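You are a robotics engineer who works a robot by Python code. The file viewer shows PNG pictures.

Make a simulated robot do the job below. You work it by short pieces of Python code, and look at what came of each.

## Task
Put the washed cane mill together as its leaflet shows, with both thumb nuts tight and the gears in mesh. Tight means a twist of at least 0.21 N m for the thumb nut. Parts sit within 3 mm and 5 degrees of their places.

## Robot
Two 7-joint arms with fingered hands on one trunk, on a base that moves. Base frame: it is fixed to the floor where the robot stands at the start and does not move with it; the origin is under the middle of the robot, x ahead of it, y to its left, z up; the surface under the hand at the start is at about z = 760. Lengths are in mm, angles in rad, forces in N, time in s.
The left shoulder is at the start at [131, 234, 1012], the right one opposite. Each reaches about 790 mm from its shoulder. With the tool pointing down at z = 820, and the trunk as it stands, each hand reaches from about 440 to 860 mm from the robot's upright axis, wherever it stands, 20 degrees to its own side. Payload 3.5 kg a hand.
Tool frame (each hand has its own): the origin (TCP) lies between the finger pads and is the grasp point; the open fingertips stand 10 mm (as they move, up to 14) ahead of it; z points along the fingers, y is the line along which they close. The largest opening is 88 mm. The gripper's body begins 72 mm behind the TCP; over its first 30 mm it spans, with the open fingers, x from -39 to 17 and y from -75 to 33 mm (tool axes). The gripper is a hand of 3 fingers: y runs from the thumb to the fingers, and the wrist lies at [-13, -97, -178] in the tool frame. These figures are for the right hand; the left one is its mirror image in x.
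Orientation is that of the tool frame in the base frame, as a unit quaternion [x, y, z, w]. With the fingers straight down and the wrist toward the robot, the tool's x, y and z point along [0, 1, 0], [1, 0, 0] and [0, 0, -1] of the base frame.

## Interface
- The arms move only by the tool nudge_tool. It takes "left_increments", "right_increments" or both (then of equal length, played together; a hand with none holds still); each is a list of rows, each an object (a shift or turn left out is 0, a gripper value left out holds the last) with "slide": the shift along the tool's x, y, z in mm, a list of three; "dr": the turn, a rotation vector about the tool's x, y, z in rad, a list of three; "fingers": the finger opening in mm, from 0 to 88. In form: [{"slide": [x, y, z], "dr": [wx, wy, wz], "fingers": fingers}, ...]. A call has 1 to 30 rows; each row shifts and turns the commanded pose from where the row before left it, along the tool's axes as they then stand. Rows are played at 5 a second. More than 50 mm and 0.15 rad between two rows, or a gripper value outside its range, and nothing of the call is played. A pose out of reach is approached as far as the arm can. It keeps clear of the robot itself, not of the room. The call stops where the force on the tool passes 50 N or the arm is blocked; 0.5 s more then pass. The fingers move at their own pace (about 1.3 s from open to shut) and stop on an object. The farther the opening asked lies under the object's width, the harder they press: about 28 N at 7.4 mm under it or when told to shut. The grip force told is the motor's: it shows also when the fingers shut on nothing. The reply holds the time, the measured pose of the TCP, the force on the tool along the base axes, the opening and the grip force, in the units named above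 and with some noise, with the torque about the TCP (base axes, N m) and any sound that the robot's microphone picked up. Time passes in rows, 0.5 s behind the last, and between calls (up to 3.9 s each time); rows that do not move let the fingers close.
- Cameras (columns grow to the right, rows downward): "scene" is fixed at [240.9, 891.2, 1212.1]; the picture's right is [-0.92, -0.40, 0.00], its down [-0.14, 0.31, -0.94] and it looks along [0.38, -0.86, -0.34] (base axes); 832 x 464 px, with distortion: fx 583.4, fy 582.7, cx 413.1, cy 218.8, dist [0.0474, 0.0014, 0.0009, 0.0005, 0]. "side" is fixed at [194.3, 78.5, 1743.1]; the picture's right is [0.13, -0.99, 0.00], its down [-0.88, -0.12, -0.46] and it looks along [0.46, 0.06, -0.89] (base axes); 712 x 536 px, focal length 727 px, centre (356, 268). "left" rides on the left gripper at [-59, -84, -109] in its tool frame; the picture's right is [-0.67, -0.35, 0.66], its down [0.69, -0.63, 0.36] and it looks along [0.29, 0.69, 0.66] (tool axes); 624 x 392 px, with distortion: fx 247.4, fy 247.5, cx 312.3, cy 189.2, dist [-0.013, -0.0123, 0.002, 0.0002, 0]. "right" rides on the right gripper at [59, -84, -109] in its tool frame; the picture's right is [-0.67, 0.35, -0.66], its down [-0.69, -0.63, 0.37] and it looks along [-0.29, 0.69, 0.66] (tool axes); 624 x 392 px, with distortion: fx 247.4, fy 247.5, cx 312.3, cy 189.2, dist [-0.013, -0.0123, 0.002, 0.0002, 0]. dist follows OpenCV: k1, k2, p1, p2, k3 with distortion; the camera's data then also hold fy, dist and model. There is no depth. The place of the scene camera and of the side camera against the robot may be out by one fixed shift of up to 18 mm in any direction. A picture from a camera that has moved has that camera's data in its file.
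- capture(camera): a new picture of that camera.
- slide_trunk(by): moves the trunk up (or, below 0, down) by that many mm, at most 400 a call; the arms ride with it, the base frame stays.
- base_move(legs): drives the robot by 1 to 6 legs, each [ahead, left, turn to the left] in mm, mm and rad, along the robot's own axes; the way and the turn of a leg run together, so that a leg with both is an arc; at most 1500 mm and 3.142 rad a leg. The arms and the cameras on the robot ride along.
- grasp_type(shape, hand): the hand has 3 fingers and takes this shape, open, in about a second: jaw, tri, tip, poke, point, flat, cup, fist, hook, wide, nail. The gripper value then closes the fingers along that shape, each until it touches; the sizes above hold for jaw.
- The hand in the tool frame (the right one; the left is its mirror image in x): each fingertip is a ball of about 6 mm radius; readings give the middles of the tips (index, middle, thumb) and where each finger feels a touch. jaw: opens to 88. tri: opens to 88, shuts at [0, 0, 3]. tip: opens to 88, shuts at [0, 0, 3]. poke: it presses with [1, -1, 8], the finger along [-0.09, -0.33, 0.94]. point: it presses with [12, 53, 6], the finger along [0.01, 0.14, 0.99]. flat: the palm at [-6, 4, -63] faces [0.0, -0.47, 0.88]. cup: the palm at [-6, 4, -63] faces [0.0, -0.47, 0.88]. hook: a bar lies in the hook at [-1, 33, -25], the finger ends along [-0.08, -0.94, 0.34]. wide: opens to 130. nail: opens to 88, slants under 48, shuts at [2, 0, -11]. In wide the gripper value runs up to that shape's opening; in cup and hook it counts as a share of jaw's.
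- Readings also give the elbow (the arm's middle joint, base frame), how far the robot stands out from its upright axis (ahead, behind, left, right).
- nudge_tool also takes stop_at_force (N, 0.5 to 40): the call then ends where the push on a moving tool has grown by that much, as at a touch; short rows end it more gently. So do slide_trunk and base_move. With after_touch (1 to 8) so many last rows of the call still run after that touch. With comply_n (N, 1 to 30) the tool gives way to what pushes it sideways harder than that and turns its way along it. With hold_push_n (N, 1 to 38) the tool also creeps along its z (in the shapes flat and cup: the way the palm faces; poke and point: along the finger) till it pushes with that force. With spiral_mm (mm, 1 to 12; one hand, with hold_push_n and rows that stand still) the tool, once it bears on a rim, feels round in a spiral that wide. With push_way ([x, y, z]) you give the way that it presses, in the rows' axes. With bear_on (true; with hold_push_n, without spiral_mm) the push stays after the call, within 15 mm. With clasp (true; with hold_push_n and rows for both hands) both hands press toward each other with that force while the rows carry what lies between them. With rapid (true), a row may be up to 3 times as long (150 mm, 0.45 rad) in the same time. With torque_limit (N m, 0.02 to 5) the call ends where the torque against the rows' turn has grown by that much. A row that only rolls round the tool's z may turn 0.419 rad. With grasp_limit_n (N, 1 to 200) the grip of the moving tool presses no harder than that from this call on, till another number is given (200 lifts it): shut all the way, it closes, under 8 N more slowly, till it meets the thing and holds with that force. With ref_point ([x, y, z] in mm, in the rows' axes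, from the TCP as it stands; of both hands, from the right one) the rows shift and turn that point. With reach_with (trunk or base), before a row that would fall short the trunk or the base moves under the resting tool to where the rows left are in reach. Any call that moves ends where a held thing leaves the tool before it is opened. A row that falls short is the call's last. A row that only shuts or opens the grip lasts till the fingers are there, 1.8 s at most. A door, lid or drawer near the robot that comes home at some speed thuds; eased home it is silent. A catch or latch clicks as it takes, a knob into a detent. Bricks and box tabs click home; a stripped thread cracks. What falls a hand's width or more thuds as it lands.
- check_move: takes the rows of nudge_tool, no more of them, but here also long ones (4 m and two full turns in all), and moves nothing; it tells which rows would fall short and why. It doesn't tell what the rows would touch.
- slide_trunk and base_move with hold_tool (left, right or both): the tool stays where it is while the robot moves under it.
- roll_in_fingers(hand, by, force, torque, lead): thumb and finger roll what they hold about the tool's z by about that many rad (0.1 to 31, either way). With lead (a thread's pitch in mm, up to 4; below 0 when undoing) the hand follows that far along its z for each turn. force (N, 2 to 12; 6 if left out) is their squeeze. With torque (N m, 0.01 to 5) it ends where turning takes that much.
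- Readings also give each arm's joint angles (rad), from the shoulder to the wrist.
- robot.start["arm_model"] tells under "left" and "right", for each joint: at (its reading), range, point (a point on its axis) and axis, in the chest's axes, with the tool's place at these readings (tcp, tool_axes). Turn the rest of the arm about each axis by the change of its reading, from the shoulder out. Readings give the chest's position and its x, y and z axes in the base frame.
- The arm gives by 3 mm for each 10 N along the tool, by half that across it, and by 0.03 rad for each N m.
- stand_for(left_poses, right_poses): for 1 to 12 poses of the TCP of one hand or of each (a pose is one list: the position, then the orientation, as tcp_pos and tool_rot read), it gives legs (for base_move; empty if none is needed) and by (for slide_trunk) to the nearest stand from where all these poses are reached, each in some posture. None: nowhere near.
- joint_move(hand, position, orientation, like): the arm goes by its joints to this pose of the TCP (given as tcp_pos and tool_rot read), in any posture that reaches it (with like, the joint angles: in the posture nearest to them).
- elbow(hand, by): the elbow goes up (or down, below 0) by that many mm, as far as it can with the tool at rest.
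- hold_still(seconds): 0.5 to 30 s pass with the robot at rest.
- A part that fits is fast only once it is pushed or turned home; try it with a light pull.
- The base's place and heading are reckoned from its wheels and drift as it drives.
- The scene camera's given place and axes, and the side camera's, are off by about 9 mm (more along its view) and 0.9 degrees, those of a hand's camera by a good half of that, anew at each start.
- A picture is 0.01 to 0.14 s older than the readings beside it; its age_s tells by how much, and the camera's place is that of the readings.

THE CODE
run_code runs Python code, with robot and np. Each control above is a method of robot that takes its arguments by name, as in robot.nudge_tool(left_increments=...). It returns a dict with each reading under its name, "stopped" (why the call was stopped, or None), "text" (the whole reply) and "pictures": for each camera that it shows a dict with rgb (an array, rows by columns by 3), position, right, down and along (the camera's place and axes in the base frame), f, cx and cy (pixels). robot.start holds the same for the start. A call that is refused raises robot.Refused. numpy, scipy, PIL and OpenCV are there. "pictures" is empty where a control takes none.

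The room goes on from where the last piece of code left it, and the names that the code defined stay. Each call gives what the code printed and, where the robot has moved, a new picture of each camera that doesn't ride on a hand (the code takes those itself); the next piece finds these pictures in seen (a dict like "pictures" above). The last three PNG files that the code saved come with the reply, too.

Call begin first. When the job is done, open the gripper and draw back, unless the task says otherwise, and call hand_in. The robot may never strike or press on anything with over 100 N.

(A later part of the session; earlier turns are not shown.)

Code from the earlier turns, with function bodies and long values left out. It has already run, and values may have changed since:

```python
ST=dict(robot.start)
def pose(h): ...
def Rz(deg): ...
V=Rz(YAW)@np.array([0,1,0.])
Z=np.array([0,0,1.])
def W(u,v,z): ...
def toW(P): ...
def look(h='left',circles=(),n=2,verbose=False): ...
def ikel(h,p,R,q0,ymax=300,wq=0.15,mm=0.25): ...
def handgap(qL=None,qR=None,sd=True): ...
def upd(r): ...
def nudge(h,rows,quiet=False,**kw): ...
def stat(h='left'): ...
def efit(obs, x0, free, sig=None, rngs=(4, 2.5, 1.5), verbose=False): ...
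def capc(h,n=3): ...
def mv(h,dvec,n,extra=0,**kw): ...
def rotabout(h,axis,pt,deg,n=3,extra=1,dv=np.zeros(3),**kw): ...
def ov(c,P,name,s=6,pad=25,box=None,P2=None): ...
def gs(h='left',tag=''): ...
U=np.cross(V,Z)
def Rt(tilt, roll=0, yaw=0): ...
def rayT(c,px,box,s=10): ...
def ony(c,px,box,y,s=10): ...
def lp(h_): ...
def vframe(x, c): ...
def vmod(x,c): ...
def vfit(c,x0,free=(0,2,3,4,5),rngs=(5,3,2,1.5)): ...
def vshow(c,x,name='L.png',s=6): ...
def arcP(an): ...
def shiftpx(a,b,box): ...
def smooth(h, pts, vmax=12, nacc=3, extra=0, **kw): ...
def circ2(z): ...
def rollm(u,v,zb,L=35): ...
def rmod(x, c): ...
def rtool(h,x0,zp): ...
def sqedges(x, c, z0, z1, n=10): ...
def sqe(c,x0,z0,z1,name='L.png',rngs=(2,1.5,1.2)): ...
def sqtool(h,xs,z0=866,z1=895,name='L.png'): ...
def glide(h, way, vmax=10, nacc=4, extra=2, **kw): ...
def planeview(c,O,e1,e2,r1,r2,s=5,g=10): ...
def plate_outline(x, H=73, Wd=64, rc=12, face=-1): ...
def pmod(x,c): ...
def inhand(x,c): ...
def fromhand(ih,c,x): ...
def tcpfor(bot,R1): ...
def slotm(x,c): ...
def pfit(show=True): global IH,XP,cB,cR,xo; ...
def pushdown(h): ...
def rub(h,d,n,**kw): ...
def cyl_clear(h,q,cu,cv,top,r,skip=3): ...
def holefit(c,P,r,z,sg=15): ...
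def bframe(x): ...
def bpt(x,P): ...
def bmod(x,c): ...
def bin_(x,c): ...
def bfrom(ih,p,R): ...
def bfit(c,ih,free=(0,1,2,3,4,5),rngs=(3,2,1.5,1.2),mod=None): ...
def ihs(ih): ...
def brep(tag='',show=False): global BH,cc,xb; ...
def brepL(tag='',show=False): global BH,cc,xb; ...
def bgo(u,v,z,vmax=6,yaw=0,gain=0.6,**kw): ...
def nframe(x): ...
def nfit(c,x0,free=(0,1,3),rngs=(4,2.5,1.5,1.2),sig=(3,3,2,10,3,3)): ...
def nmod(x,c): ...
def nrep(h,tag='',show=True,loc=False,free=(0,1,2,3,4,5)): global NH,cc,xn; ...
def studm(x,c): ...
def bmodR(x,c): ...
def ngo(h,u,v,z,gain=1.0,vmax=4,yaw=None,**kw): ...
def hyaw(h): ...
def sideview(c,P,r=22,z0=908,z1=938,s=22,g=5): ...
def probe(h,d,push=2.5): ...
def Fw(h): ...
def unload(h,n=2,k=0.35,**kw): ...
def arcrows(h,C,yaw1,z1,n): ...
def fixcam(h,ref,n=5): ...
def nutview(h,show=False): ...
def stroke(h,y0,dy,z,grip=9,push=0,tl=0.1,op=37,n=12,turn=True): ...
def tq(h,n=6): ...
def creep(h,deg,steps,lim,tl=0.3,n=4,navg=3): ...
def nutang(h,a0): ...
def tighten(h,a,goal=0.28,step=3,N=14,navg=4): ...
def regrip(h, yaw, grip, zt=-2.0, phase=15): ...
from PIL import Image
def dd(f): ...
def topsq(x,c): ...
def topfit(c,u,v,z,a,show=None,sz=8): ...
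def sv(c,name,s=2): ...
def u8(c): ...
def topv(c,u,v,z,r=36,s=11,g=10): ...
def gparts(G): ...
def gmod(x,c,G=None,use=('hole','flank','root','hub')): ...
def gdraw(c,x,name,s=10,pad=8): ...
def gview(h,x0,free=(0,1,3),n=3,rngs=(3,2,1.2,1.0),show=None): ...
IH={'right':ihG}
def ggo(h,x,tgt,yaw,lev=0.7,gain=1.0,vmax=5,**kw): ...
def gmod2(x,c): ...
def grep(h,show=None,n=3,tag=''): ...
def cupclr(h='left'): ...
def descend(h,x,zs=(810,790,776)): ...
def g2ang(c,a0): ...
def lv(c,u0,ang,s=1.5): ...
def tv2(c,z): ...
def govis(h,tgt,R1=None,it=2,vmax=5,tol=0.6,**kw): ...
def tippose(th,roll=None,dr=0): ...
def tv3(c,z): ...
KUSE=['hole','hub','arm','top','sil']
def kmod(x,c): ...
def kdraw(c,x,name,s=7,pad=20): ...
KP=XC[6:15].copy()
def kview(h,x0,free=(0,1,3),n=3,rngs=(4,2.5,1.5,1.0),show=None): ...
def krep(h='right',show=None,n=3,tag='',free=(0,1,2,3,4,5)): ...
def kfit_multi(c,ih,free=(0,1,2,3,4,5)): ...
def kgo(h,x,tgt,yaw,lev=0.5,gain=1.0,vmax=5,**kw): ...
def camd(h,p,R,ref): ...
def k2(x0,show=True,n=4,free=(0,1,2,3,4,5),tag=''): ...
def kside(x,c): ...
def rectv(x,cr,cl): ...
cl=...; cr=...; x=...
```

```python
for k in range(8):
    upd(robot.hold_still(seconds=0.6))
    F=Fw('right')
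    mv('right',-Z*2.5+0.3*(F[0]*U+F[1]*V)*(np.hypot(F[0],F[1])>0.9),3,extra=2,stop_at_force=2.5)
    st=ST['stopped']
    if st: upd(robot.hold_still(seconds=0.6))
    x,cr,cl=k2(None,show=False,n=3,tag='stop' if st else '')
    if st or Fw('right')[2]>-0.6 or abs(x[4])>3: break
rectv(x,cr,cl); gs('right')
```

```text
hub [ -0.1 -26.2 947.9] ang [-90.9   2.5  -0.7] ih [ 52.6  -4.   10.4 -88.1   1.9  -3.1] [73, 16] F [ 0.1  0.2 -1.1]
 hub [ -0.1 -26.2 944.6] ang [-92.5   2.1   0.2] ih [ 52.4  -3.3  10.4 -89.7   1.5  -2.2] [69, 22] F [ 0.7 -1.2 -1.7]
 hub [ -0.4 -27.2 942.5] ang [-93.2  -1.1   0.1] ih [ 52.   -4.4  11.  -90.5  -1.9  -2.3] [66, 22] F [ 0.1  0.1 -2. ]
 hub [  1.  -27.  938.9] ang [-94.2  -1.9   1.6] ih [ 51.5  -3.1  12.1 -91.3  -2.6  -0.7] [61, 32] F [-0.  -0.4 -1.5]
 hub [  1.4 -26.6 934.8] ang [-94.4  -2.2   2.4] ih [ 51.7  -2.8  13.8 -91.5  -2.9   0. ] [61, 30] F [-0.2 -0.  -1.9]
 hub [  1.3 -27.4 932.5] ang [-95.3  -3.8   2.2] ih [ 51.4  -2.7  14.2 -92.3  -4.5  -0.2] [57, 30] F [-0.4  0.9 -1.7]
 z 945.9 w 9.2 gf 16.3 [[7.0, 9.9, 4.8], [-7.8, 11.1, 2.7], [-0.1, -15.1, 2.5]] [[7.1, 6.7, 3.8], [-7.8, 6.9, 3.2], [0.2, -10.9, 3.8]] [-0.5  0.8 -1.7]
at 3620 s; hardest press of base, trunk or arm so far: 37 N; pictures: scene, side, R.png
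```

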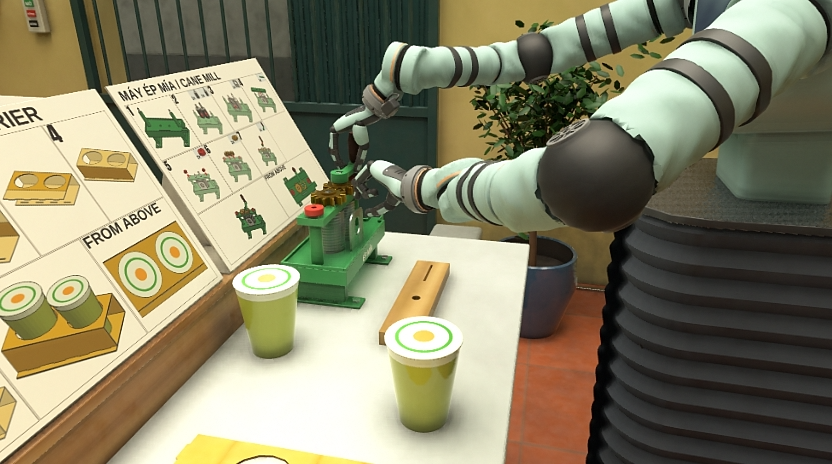

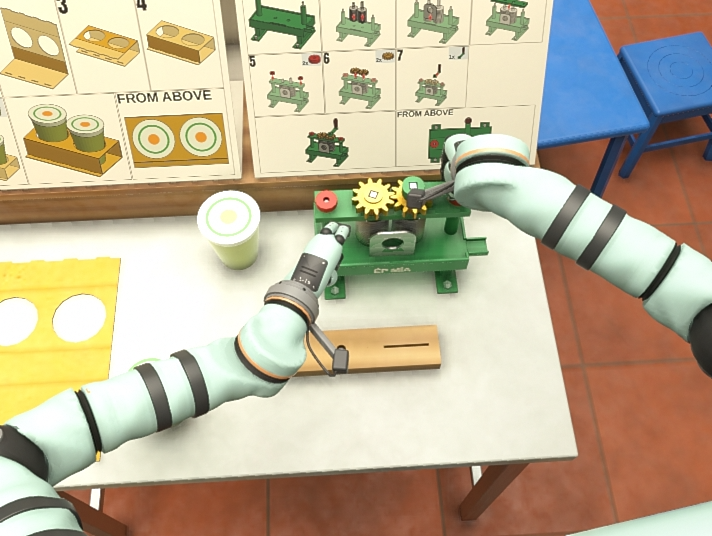

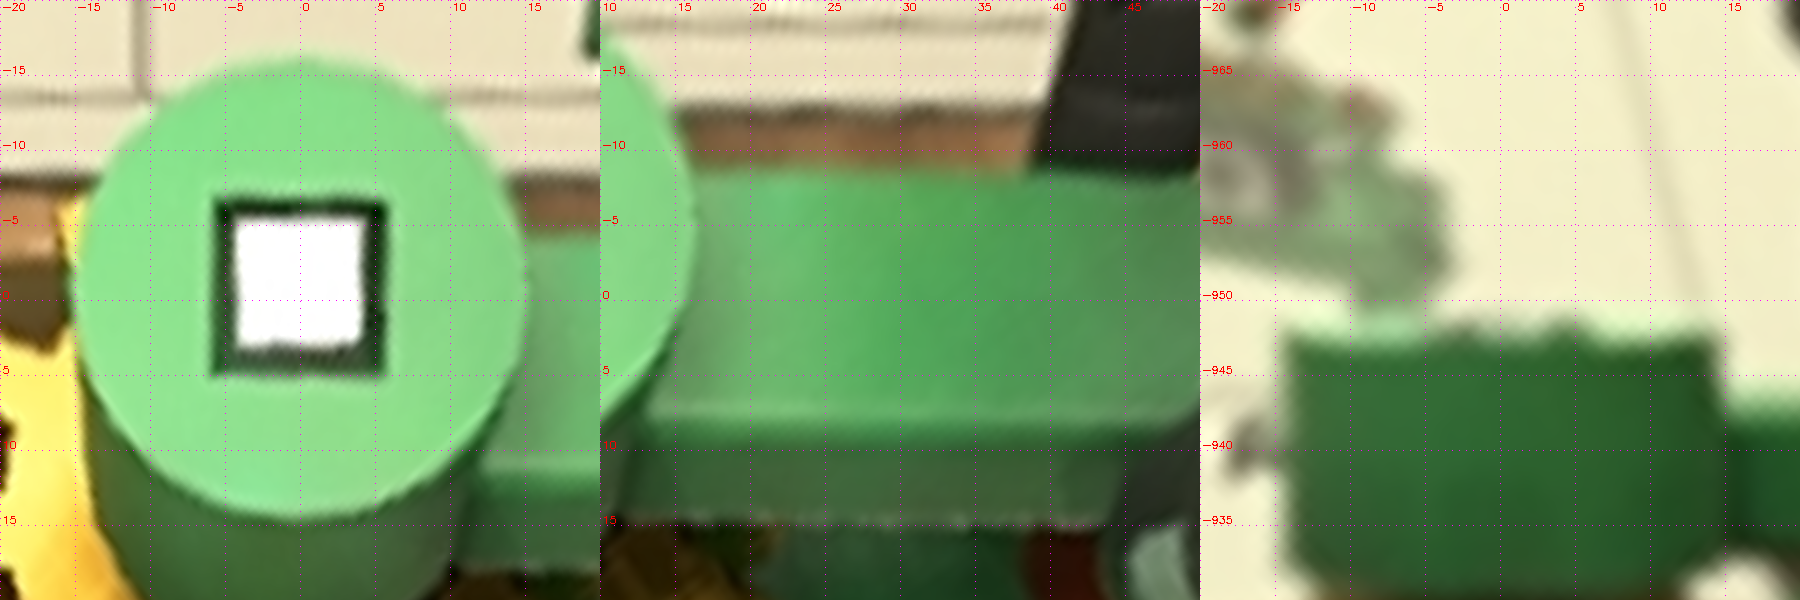

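```python
for k in range(3):
    mv('right',-Z*1.2,2,extra=4)
    print(toW(pose('right')[0]).round(1),Fw('right').round(1))
    if Fw('right')[2]>-1.0: break
cl=look('left',n=5)
def lev(cl,name='L.png',r1=(-75,110),r2=(-975,-905),s=9):
    d=W(0,-26.4,0)-np.array(cl['position']); d[2]=0; d/=np.linalg.norm(d); e1=np.cross(d,Z)
    Image.fromarray(planeview(u8(cl),W(0,-26.4,0),e1,-Z,r1,r2,s=s,g=10)).save(name)
lev(cl)
p,R=pose('right'); q=np.array(ST['right_joint angles']); qL=np.array(ST['left_joint angles'])
C=p+R@np.array([52.6,-3.7,0]); print(toW(C),hyaw('right'))
for a in range(0,100,15):
    Rr=Rz(a); q,e,el=ikel('right',C+Rr@(p-C),Rr@R,q,ymax=480); print(a,q.round(2),e,el,round(handgap(qL,q,sd=False)))
```

```text
[ -0.4 -80.6 944.4] [ 0.1  1.2 -1.8]
[ -0.  -78.8 941.6] [-0.1  1.4 -1.4]
[  0.6 -80.1 941.5] [-0.1  2.  -0.2]
[ -0.62 -27.38 941.9 ] -2.708872191699332
0 [ 1.17  0.37 -0.97  1.15  0.93 -1.42  1.44] 0.0 [ 326. -264. 1120.] 60
15 [ 1.18  0.4  -0.96  1.06  1.02 -1.19  1.02] 0.0 [ 328. -269. 1126.] 80
30 [ 1.22  0.37 -0.94  0.9   1.24 -1.02  0.52] 0.0 [ 332. -259. 1135.] 99
45 [ 1.31  0.28 -0.92  0.58  1.6  -0.97 -0.09] 0.0 [ 339. -223. 1153.] 118
60 [ 1.43  0.15 -1.    0.2   2.06 -1.02 -0.67] 10.4 [ 339. -174. 1176.] 119
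75 [ 1.43  0.15 -1.04  0.2   2.22 -1.1  -0.9 ] 26.9 [ 339. -174. 1177.] 97
90 [ 1.45  0.14 -1.12  0.2   2.37 -1.2  -1.1 ] 42.1 [ 339. -170. 1179.] 71
at 3624 s; hardest press of base, trunk or arm so far: 37 N; pictures: scene, side, L.png
```

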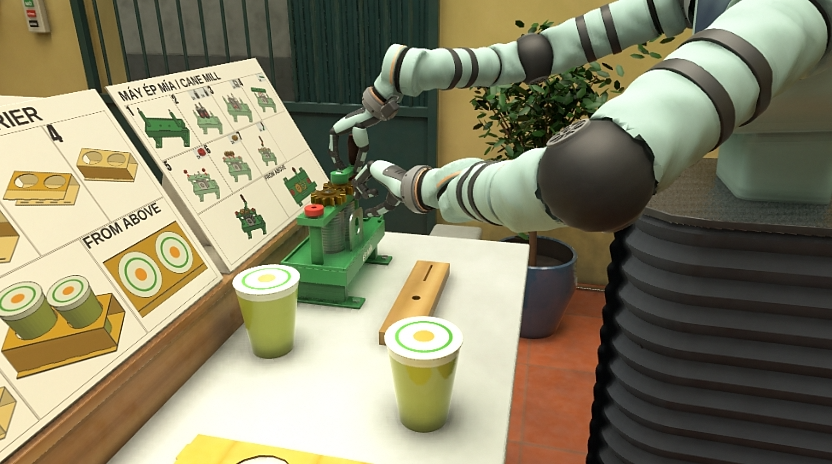

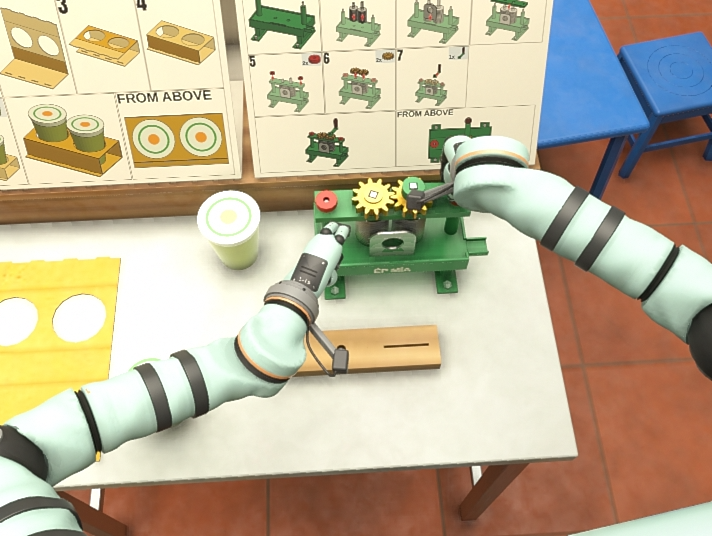

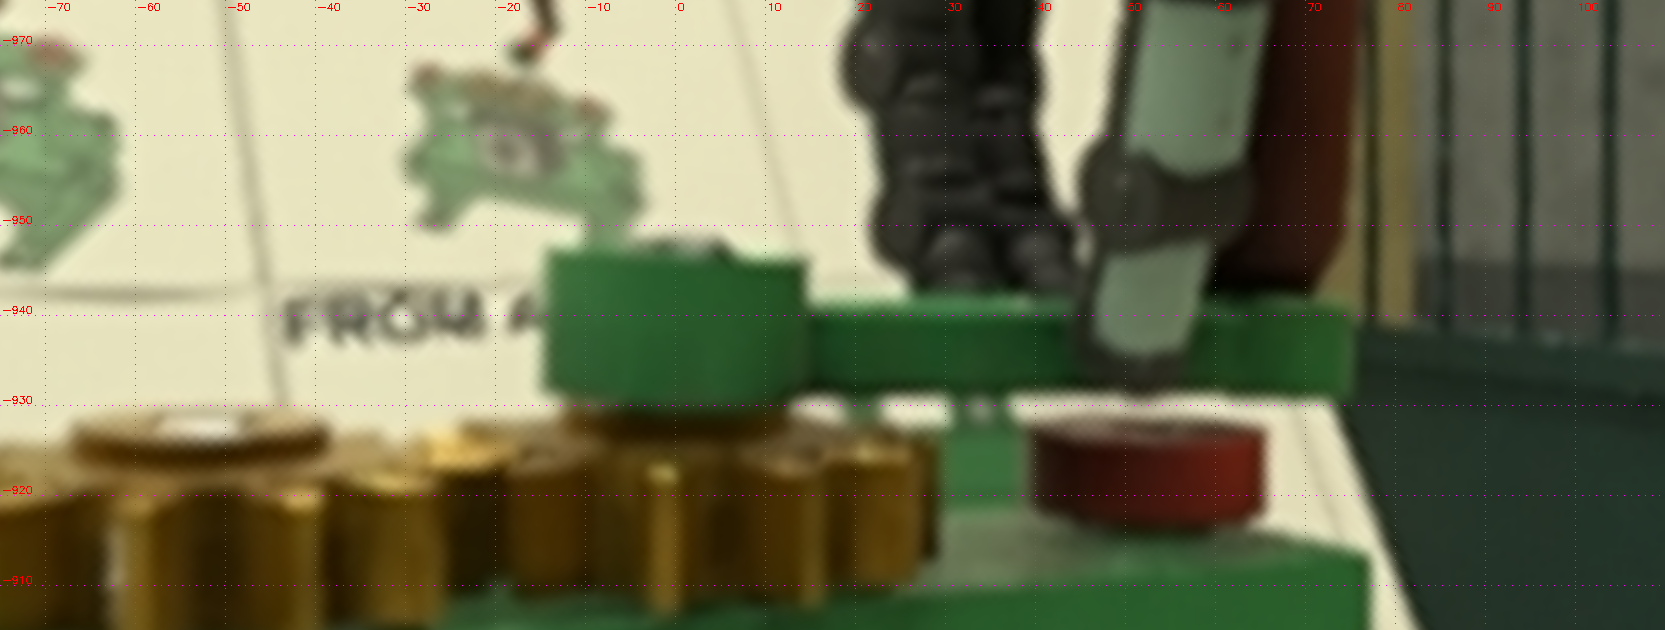

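```python
mv('right',Z*1.0+V*0.6,2,extra=3); print(Fw('right'))
for k in range(6):
    p,R=pose('right'); F=Fw('right')
    rad=(p-C); rad[2]=0; rad/=np.linalg.norm(rad); Fv=F[0]*U+F[1]*V
    C=C+0.3*(Fv@rad)*rad
    rotabout('right',Z,C,7,n=4,extra=3,dv=0.3*(Fv@rad)*rad+Z*0.2*(F[2]+1.2),stop_at_force=9)
    print(round(hyaw('right'),1),toW(pose('right')[0]).round(1),Fw('right').round(1),ST['right_torque'],ST['right_grip_width'],ST['stopped'])
    if ST['stopped']: break
c=look('right',n=3); sv(c,'R.png'); stat('right')
```

```text
[ 0.56  1.81 -0.56]
3.9 [  7.1 -79.1 942.8] [-0.9 -0.7  0.6] [0.01, -0.001, -0.05] 9.3 None
11.3 [ 13.6 -78.5 942.5] [-0.5 -0.5 -0.8] [-0.002, -0.03, -0.04] 9.3 None
18.1 [ 20.4 -75.2 943.2] [-2.5 -1.  -1.5] [-0.011, -0.009, -0.04] 9.9 None
25.1 [ 24.6 -72.7 942.1] [-2.9 -3.2 -0.3] [-0.058, 0.033, 0.0] 9.8 None
32.3 [ 29.4 -69.8 943.6] [-4.5 -2.  -0.2] [0.003, 0.05, -0.01] 9.8 None
39.3 [ 35.7 -64.8 944.1] [-3.6 -2.  -0.9] [-0.029, 0.022, -0.01] 9.9 None
right B [667.  -34.1 944.1] q [ 1.25  0.31 -0.85  0.72  1.44 -1.01  0.09] elb [ 339. -239. 1144.] clr (np.float64(-14.421798985605868), 'leaflets') w 9.9
at 3635 s; hardest press of base, trunk or arm so far: 37 N; pictures: scene, side, R.png
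```

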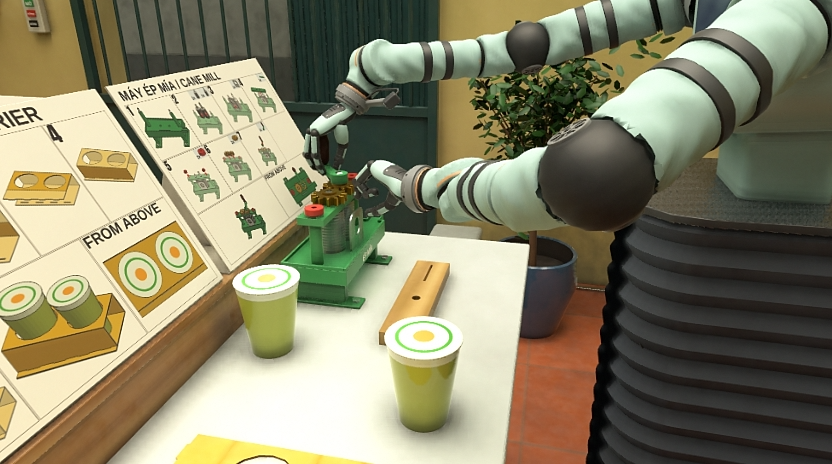

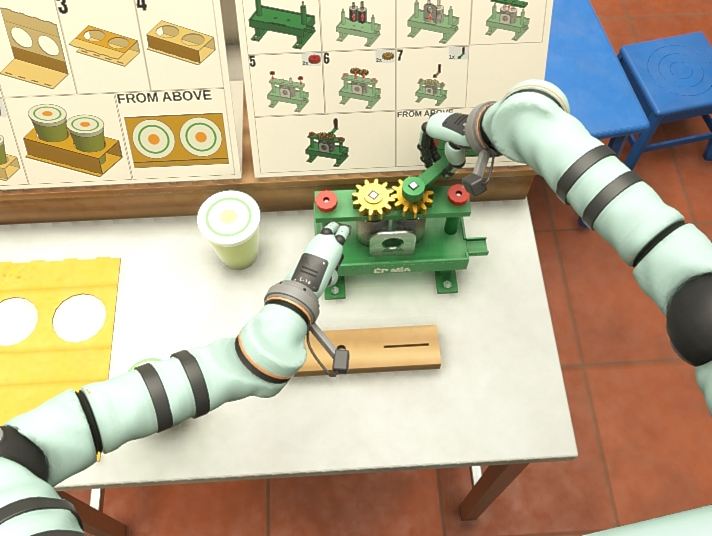

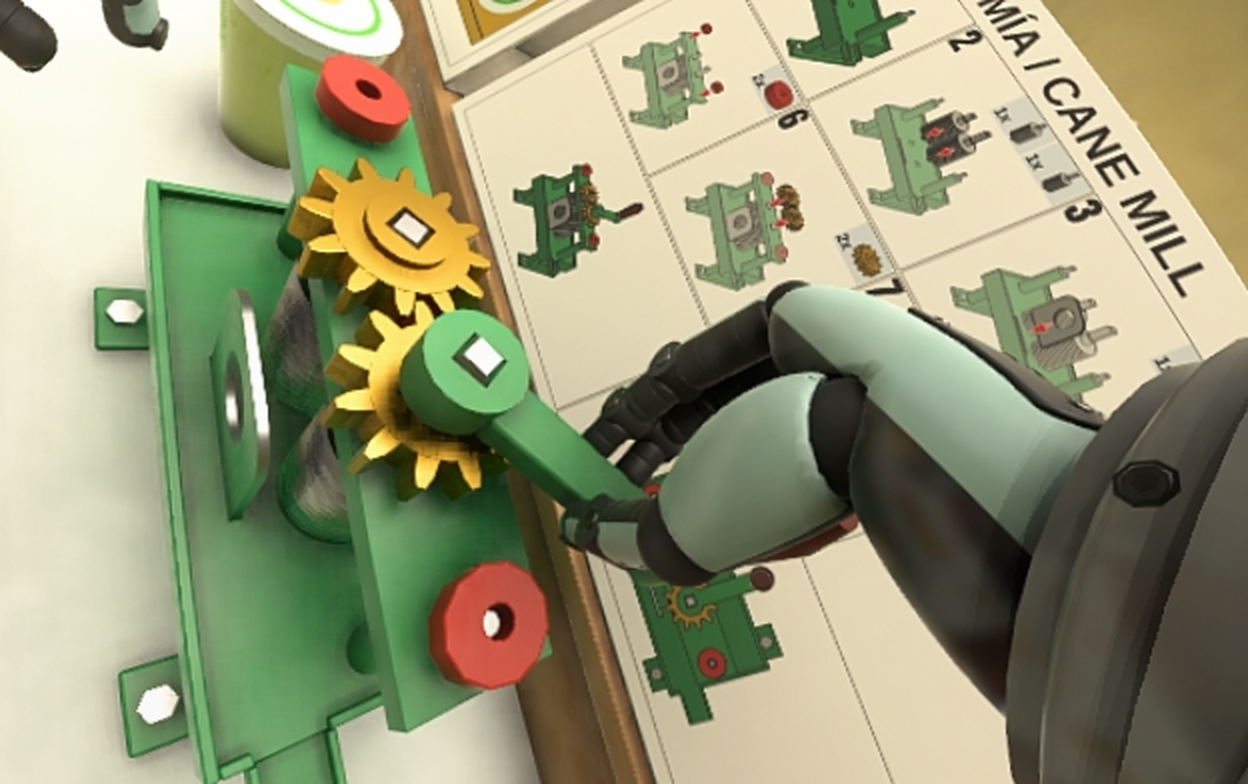

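```python
rotabout('right',Z,C,-2,n=2,extra=3); print(Fw('right'))
mv('right',-Z*1.5,2,extra=3); print(Fw('right'))
nudge('right',[{'fingers':34},{},{}]); print(ST['stopped'])
p,R=pose('right')
glide('right',[(p+Z*25+R[:,0]*4,R),(p+Z*78+R[:,0]*8,R)],vmax=6,stop_at_force=2.5); print(ST['stopped']); stat('right')
glide('right',[(W(45,-85,1030),Rt(8,0,-10))],vmax=8); print(ST['stopped']); stat('right')
KUSE[:]=['hole','hub','arm','top','sil']
x,n_,c=kview('right',[0,-26.5,932,-50,1.5,0],free=(0,1,3,4,5),rngs=(5,3,2,1.2,1.0),show='R.png'); print(x.round(1),n_,toW(bpt(x,[KP[5],0,48])[0]))
cl=look('left',n=5); lev(cl)
q=np.array(ST['right_joint angles'])
for ph,yaw in ((-50,-22),(-25,2),(0,26),(4,30)):
    P=W(80.5*np.cos(np.radians(ph)),-26.5+80.5*np.sin(np.radians(ph)),981)
    for tl in (0,8):
        q2,e,el=ikel('right',P,Rt(tl,0,yaw),q,ymax=480); print(ph,yaw,tl,q2.round(2),e,round(handgap(qL,q2,sd=False)))
```

```text
[ 1.68 -1.53 -0.2 ]
[ 0.72 -2.84  1.25]
right t=3639.2 p [785.44  45.67 943.  ] yaw/pitch/roll [47.48 -2.09  0.63] F [ 0.48 -0.33 -0.2 ] T [-0.   -0.02  0.03] w 33.9 gf 0.1  
None
None
right B [ 661.5  -29.  1019.4] q [ 1.32  0.4  -0.84  0.92  1.45 -1.2   0.34] elb [ 344. -262. 1172.] clr (np.float64(-7.5191186207758065), 'leaflets') w 33.9 
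None
right B [ 675.4  -52.6 1029.6] q [ 1.35  0.37 -0.96  1.06  0.97 -1.53  1.55] elb [ 343. -246. 1173.] clr (np.float64(-22.629712818250255), 'leaflets') w 33.9 
[  0.7 -27.8 932.  -53.1  -1.7  -2.7] 76 [ 49.95 -89.71 982.28]
-50 -22 0 [ 1.44  0.16 -1.    0.55  1.04 -1.43  1.53] 0.0 101
-50 -22 8 [ 1.36  0.21 -1.01  0.76  0.87 -1.48  1.7 ] 0.0 82
-25 2 0 [ 1.55  0.06 -1.21  0.2   1.41 -0.98  0.79] 2.8 96
-25 2 8 [ 1.39  0.22 -1.03  0.65  0.95 -1.06  1.11] 0.0 82
0 26 0 [ 1.53  0.07 -1.11  0.2   1.6  -0.86  0.17] 15.1 90
0 26 8 [ 1.5   0.07 -1.06  0.2   1.55 -0.74  0.1 ] 2.4 86
4 30 0 [ 1.53  0.07 -1.09  0.2   1.64 -0.86  0.07] 17.2 90
4 30 8 [ 1.51  0.07 -1.13  0.2   1.7  -0.73 -0.02] 5.0 86
at 3648 s; hardest press of base, trunk or arm so far: 37 N; pictures: scene, side, R.png, L.png
```

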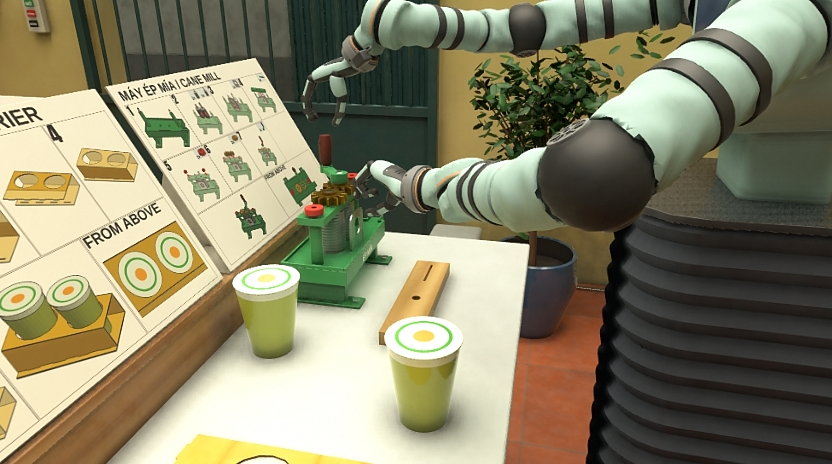

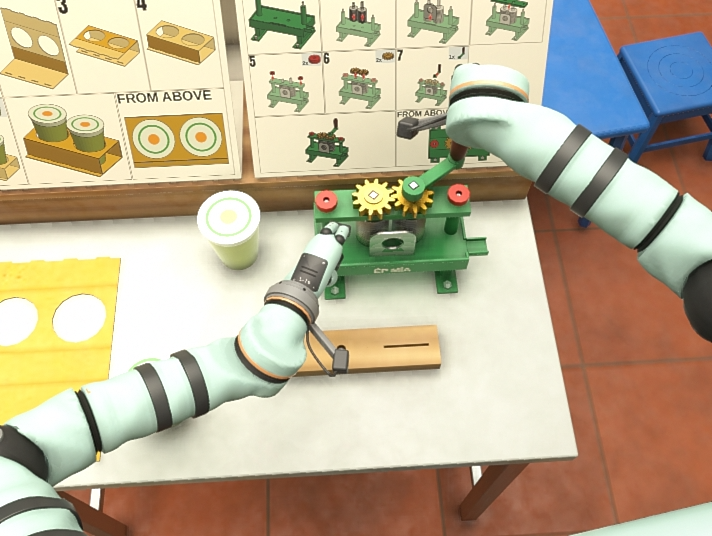

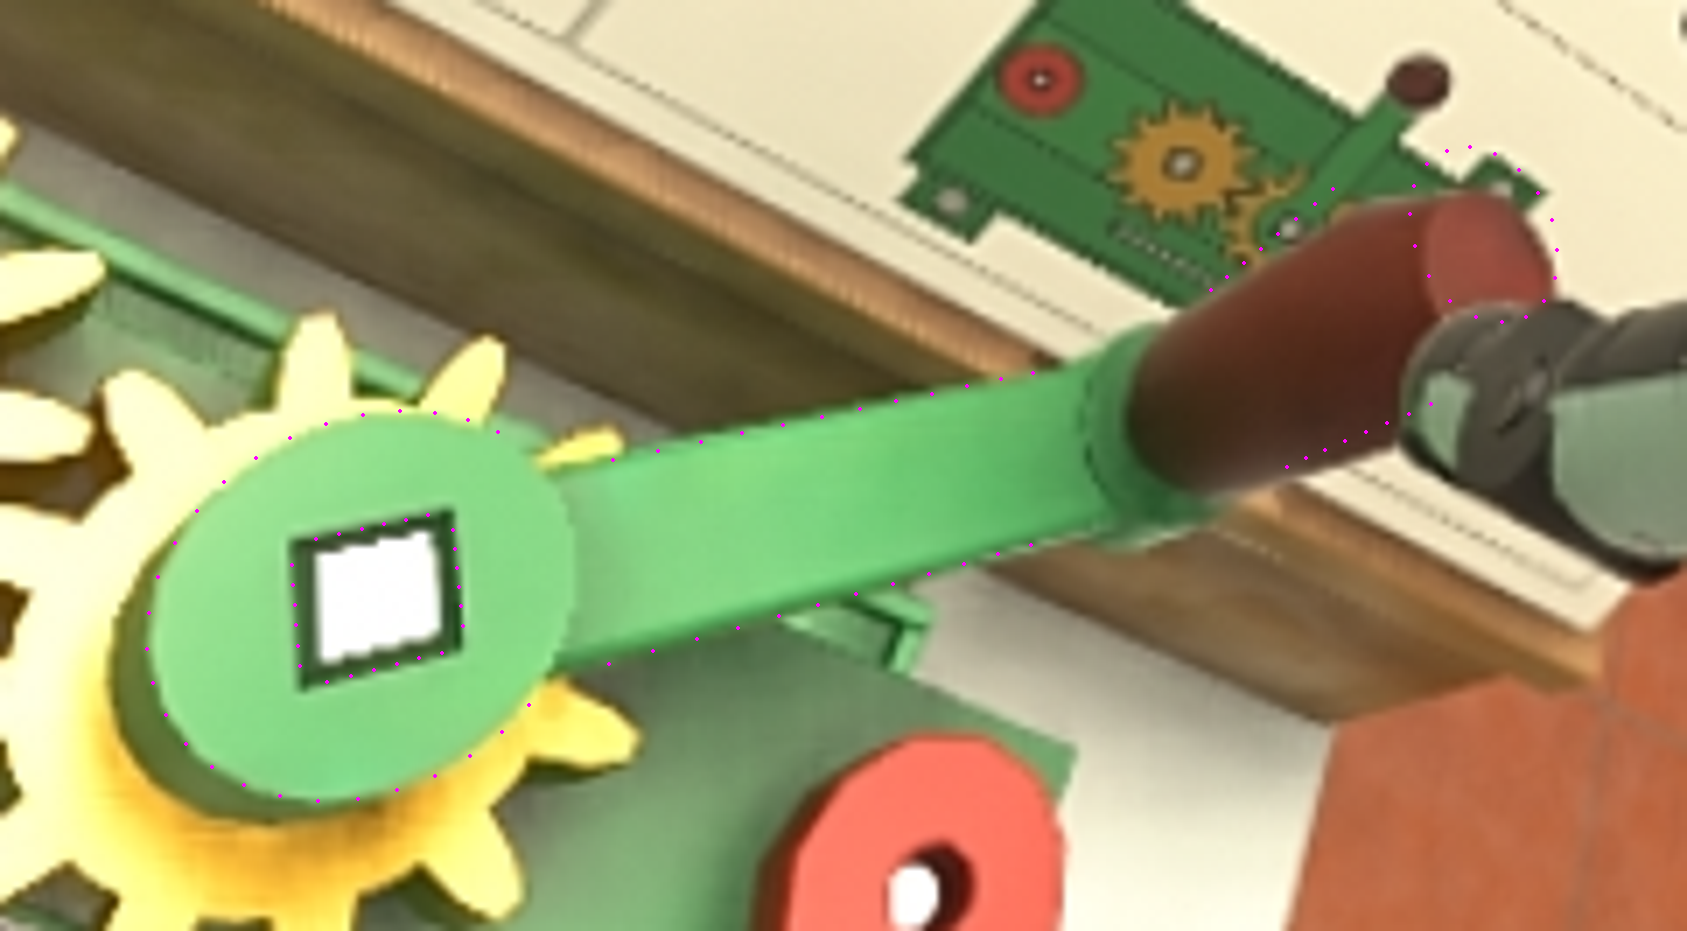

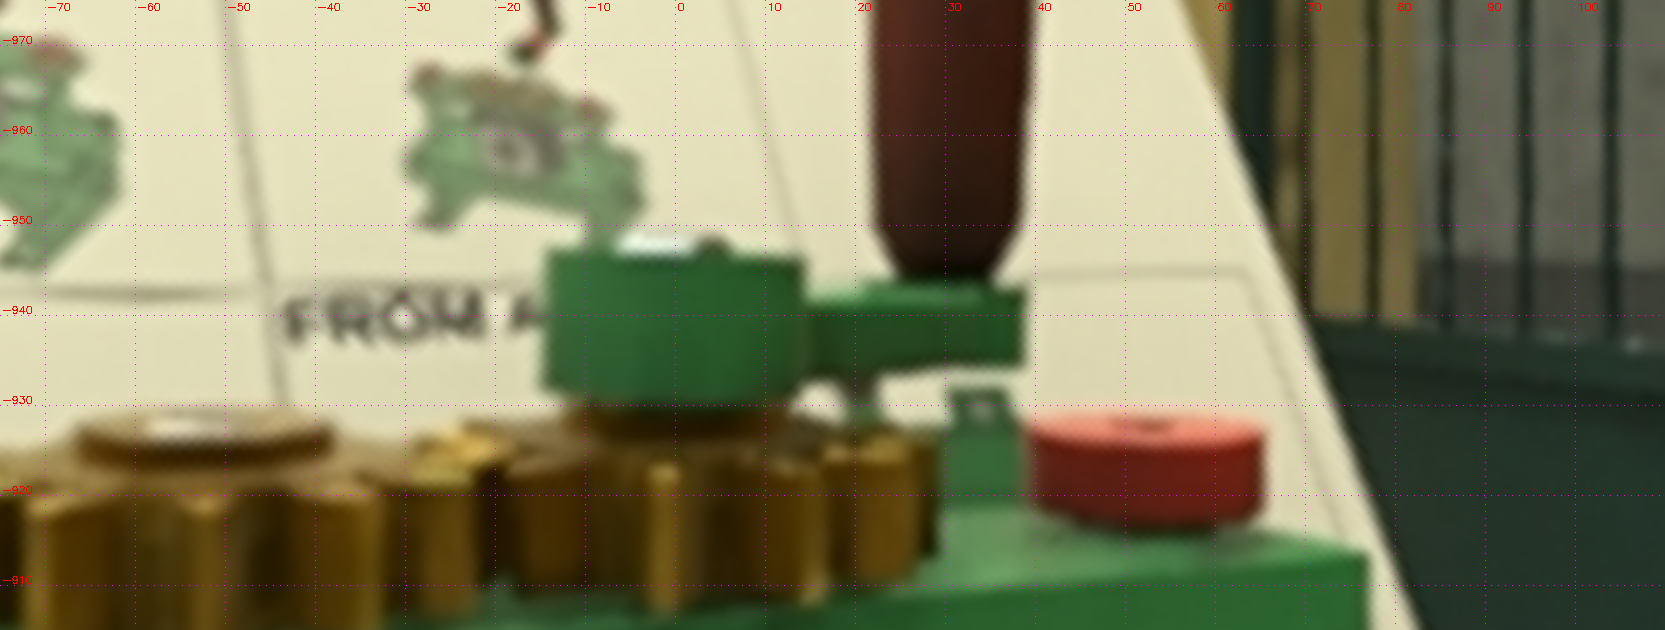

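```python
print(ST['stands out'])
for tl in (18,25,32):
  for ph,yaw in ((-52,-28),(-26,-2),(0,24),(4,28)):
    P=W(80.5*np.cos(np.radians(ph)),-26.5+80.5*np.sin(np.radians(ph)),976)
    q2,e,el=ikel('right',P,Rt(tl,0,yaw),q,ymax=480); print(ph,yaw,tl,q2.round(2),e,round(handgap(qL,q2,sd=False)))
KUSE[:]=['hole','hub','arm','top','sil']
def kfull(x0,show='R.png',n=4):
    cr=look('right',n=n); cl=look('left',n=n)
    def mL(x,c):
        a,rh,th,hw,ta,L,st,rt,rf=KP
        O,Rm=bframe(x); im=c['rgb'].astype(float)
        if 'kcam' not in c: c['kcam']=Rm.T@(np.array(c['position'])-O)
        cam=c['kcam']; out=[]; T=lambda P:O+np.array(P)@Rm.T
        d=cam[:2]-np.array([L,0]); D=np.hypot(*d); a0=np.arctan2(d[1],d[0])
        for s in (1,-1):
            zs=np.linspace(23,50,8); r=10.5+(rf-10.5)*(zs-19)/35; an=a0+s*np.arccos(r/D)
            out.append((T(np.c_[L+r*np.cos(an),r*np.sin(an),zs]),im,14))
        out.append((T([[L+t*-np.sin(a0),t*np.cos(a0),st] for t in np.linspace(-5,5,5)]),im,14))
        return out
    x,E=efit([(cr,kmod),(cl,mL)],x0,[0,1,2,3,4,5],sig=[1,1,1,3,3,3],rngs=(5,3,2,1.2,1.0))
    if show: kdraw(cr,x,show,s=5); ov(cl,np.vstack([m[0] for m in mL(x,cl)]),'L.png',s=7,pad=40)
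    print(x.round(1),[len(e) for e in E],'handle',toW(bpt(x,[KP[5],0,42])[0]).round(1))
    return x
x=kfull(np.array([0.3,-26.8,932,-54,2,0]))
```

```text
[723.0, 253.0, 487.0, 322.0]
-52 -28 18 [ 1.32  0.18 -1.06  0.82  0.68 -1.58  1.95] 0.0 58
-26 -2 18 [ 1.32  0.28 -1.11  0.86  0.67 -1.08  1.46] 0.0 58
0 24 18 [ 1.33  0.25 -1.04  0.68  1.02 -0.64  0.58] 0.0 70
4 28 18 [ 1.32  0.23 -0.97  0.62  1.13 -0.62  0.36] 0.0 72
-52 -28 25 [ 1.29  0.18 -1.1   0.87  0.56 -1.61  2.04] 0.0 43
-26 -2 25 [ 1.26  0.3  -1.12  0.96  0.47 -1.08  1.6 ] 0.0 47
0 24 25 [ 1.29  0.32 -1.13  0.82  0.76 -0.51  0.85] 0.0 63
4 28 25 [ 1.3   0.31 -1.13  0.77  0.92 -0.45  0.62] 0.0 67
-52 -28 32 [ 1.27  0.18 -1.17  0.89  0.46 -1.64  2.14] 0.0 30
-26 -2 32 [ 1.23  0.32 -1.16  1.01  0.28 -1.08  1.76] 0.0 37
0 24 32 [ 1.23  0.35 -1.13  0.89  0.39 -0.43  1.14] 0.0 59
4 28 32 [ 1.24  0.34 -1.13  0.85  0.52 -0.34  0.94] 0.0 63
[  1.4 -26.6 931.6 -53.3   0.5   1.6] [92, 21] handle [ 48.9 -92.1 972.8]
at 3648 s; hardest press of base, trunk or arm so far: 37 N; pictures: R.png, L.png
```

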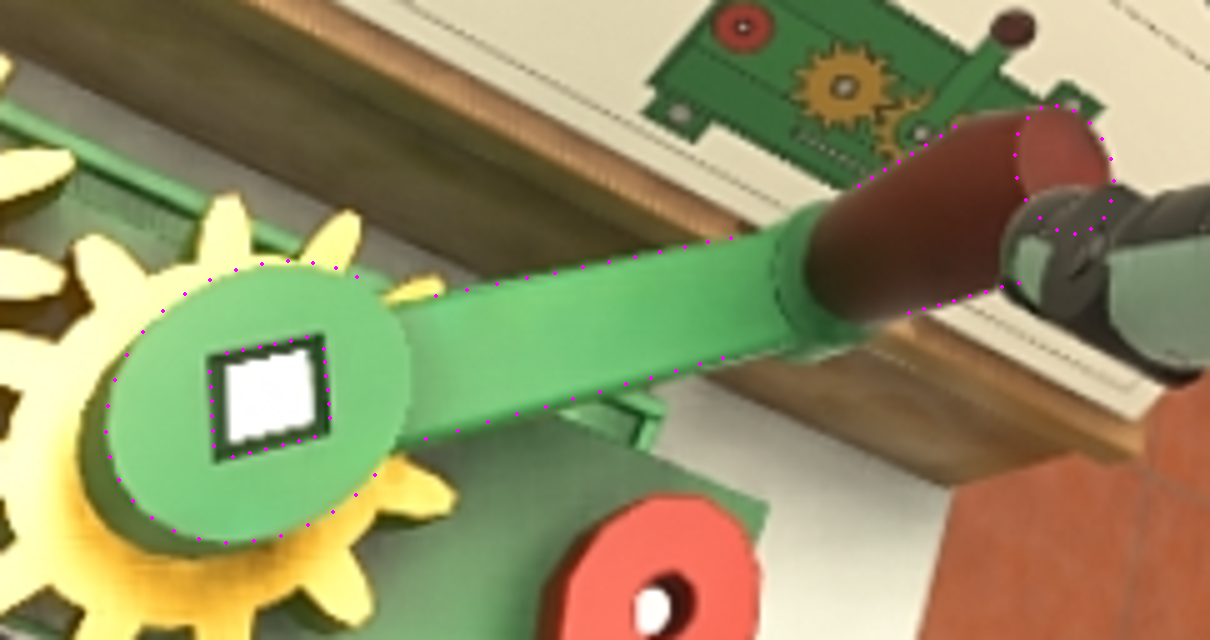

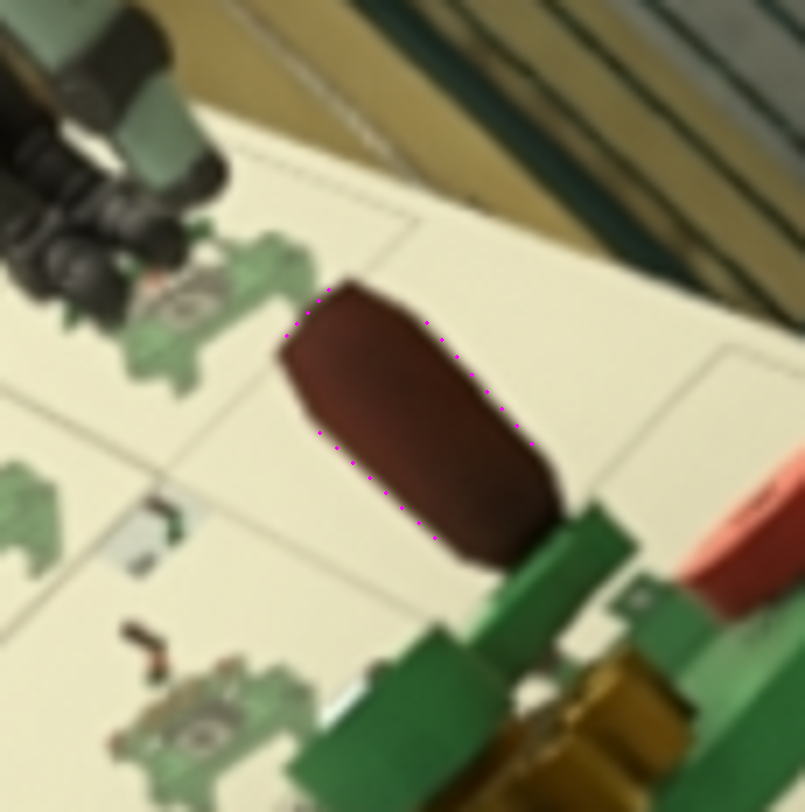

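```python
XC=x.copy(); hp=bpt(x,[KP[5],0,42])[0]
R1=Rt(20,0,-12); tg=toW(hp-R1@np.array([0,-0.5,3]))
for ph,yaw in ((-53,-12),(-26,12),(0,34),(5,38)):
    P=W(80.5*np.cos(np.radians(ph)),-26.5+80.5*np.sin(np.radians(ph)),976)
    q2,e,el=ikel('right',P,Rt(20,0,yaw),q,ymax=480); print(ph,yaw,q2.round(2),e,round(handgap(qL,q2,sd=False)))
nudge('right',[{'fingers':44}],quiet=True)
c=govis('right',(tg[0],tg[1],1022),R1=R1,it=2)
c=govis('right',tg,it=2,stop_at_force=1.8,vmax=5)
if not ST['stopped']:
    nudge('right',[{'fingers':0}]+[{}]*5,grasp_limit_n=12); gs('right')
print(handgap(sd=False))
cl=capc('left',3); sv(cl,'L.png')
```

```text
-53 -12 [ 1.24  0.35 -1.08  1.08  0.61 -1.38  1.74] 0.0 58
-26 12 [ 1.26  0.37 -1.07  0.95  0.69 -0.84  1.14] 0.0 74
0 34 [ 1.3   0.24 -0.91  0.61  1.33 -0.58  0.03] 0.0 87
5 38 [ 1.33  0.2  -0.9   0.5   1.55 -0.58 -0.24] 0.0 89
at [  47.7  -91.8 1022.2] F [-0.  -0.4  0.3]
at [ 48.1 -91.3 975.3] F [ 0.1  0.2 -0.1]
right t=3658.1 p [802.48  21.15 974.  ] yaw/pitch/roll [ -1.45 -19.95   0.14] F [-0.93 -0.55 -0.3 ] T [-0.03  0.08  0.01] w 17.7 gf 8.4  
 z 974.0 w 17.7 gf 8.4 [[7.1, 13.9, 3.2], [-8.3, 14.8, 4.3], [0.1, -16.4, 1.6]] [[4.6, 9.5, 2.8], [-5.0, 11.7, 2.0], [0.4, -12.3, 3.6]] [-0.2 -0.2  0. ] 
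59.972998185445206
at 3658 s; hardest press of base, trunk or arm so far: 37 N; pictures: scene, side, L.png
```

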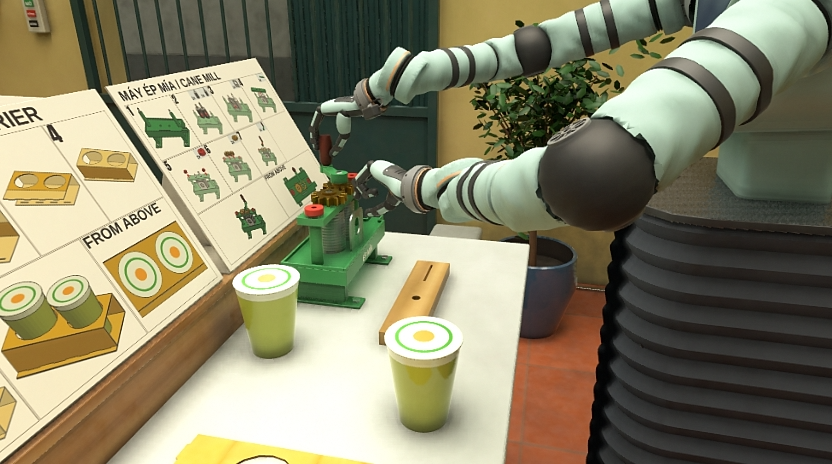

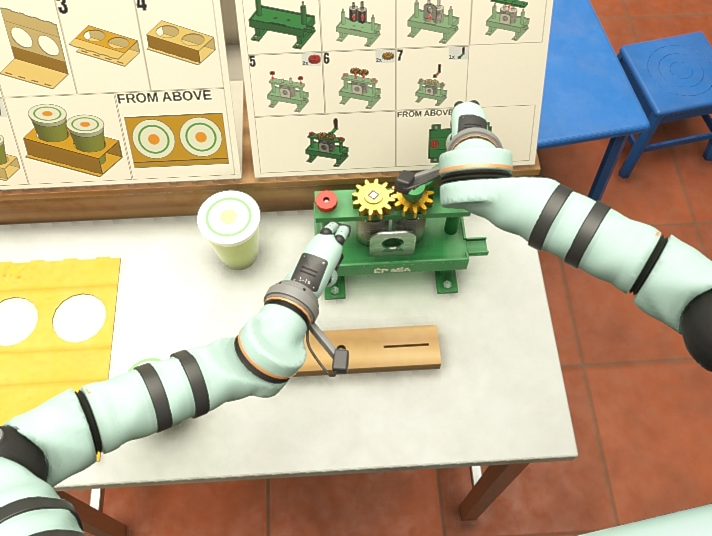

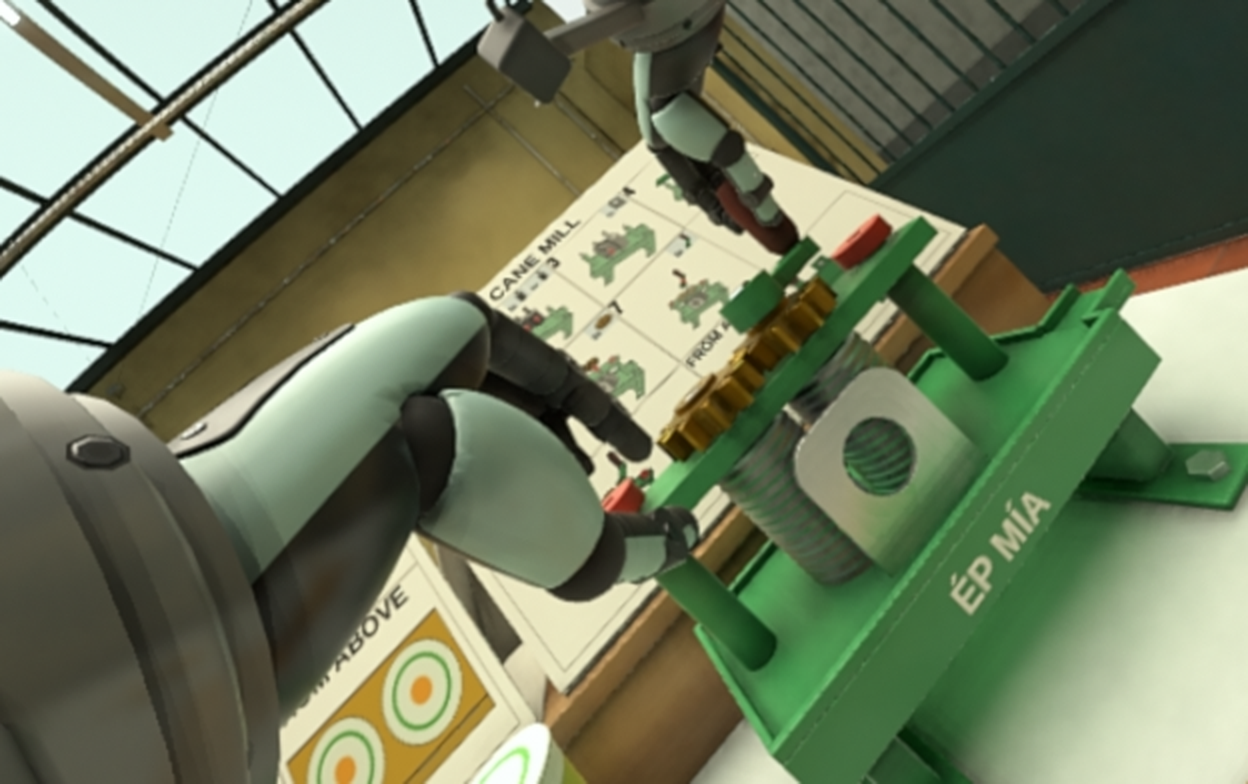

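```python
p,R=pose('right'); hc=p+R@np.array([0,-0.5,3]); C2=hc-(hp-W(XC[0]-1.0,XC[1],0))*np.array([1,1,0]); print(toW(C2))
def crankstep(deg,fy=0.88):
    global C2
    p,R=pose('right'); F=Fw('right'); hc=p+R@np.array([0,-0.5,3])
    rad=hc-C2; rad[2]=0; rad/=np.linalg.norm(rad); Fv=F[0]*U+F[1]*V
    d=0.3*(Fv@rad)*rad; C2=C2+d
    way=[]
    for f in (0.5,1.0):
        Rr=Rz(deg*f); R2=Rz(deg*f*fy)@R
        h2=C2+Rr@(hc+d*f-C2)+Z*np.clip(0.2*(F[2]-0.3),-0.6,0.6)*f
        way.append((h2-R2@np.array([0,-0.5,3]),R2))
    glide('right',way,vmax=3,extra=3,stop_at_force=8)
    p,R=pose('right'); w=toW(p+R@np.array([0,-0.5,3]))
    print('phi %.1f'%np.degrees(np.arctan2(w[1]+26.5,w[0])),round(hyaw('right'),1),w.round(1),Fw('right').round(1),ST['right_grip_width'],ST['right_fingertips'],ST['stopped'])
    return not ST['stopped'] and ST['right_grip_width']>11
for k in range(7):
    if not crankstep(7): break
KUSE[:]=['hole','hub','arm']
x,n_,c=kview('right',[0.3,-26.6,931.6,-7,0.5,0],free=(0,1,3),rngs=(6,4,2,1.2,1.0),show='R.png'); print(x.round(1),n_); stat('right')
```

```text
[ -0.15 -27.17 971.01]
phi -47.2 -5.8 [ 54.6 -85.5 972.1] [-3.5 -0.5  1.3] 17.2 [[7.5, 12.0, 3.1], [-8.0, 14.0, 2.9], [0.1, -16.4, 1.6]] None
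phi -41.1 0.6 [ 61.9 -80.4 973. ] [-4.2 -0.8  0.9] 17.7 [[7.5, 12.0, 3.1], [-8.0, 14.0, 2.9], [-0.4, -16.2, 1.8]] None
phi -33.4 6.4 [ 67.8 -71.3 972.4] [-4.7 -2.5  0.9] 17.0 [[6.4, 12.3, 2.5], [-8.0, 14.0, 2.9], [-0.4, -16.2, 1.8]] None
phi -26.9 12.9 [ 72.2 -63.1 972.4] [-4.9 -2.3  1.3] 17.3 [[6.4, 12.3, 2.5], [-8.0, 14.0, 2.9], [-0.4, -16.2, 1.8]] None
phi -19.2 18.9 [ 75.5 -52.8 972.8] [-3.7 -2.5  0.9] 17.3 [[6.4, 12.3, 2.5], [-8.4, 14.4, 4.2], [-0.4, -16.2, 1.8]] None
phi -11.5 25.0 [ 78.8 -42.5 972.2] [-3.3 -1.7  0.4] 16.7 [[7.1, 10.6, 3.0], [-7.7, 13.4, 3.2], [2.1, -17.3, 2.8]] None
phi -4.3 31.1 [ 77.7 -32.3 971.6] [-7.7 -2.2  0.6] 16.1 [[6.2, 8.9, 1.9], [-7.1, 13.8, 3.7], [-1.2, -16.6, 3.4]] None
[  2.  -26.6 931.6  -7.2   0.5   0. ] 61
right B [708.4  -1.8 974.6] q [ 1.38  0.35 -1.27  0.73  1.34 -0.47  0.37] elb [ 342. -236. 1170.] clr (np.float64(-25.0), 'leaflets') w 16.1
at 3675 s; hardest press of base, trunk or arm so far: 37 N; pictures: scene, side, R.png
```

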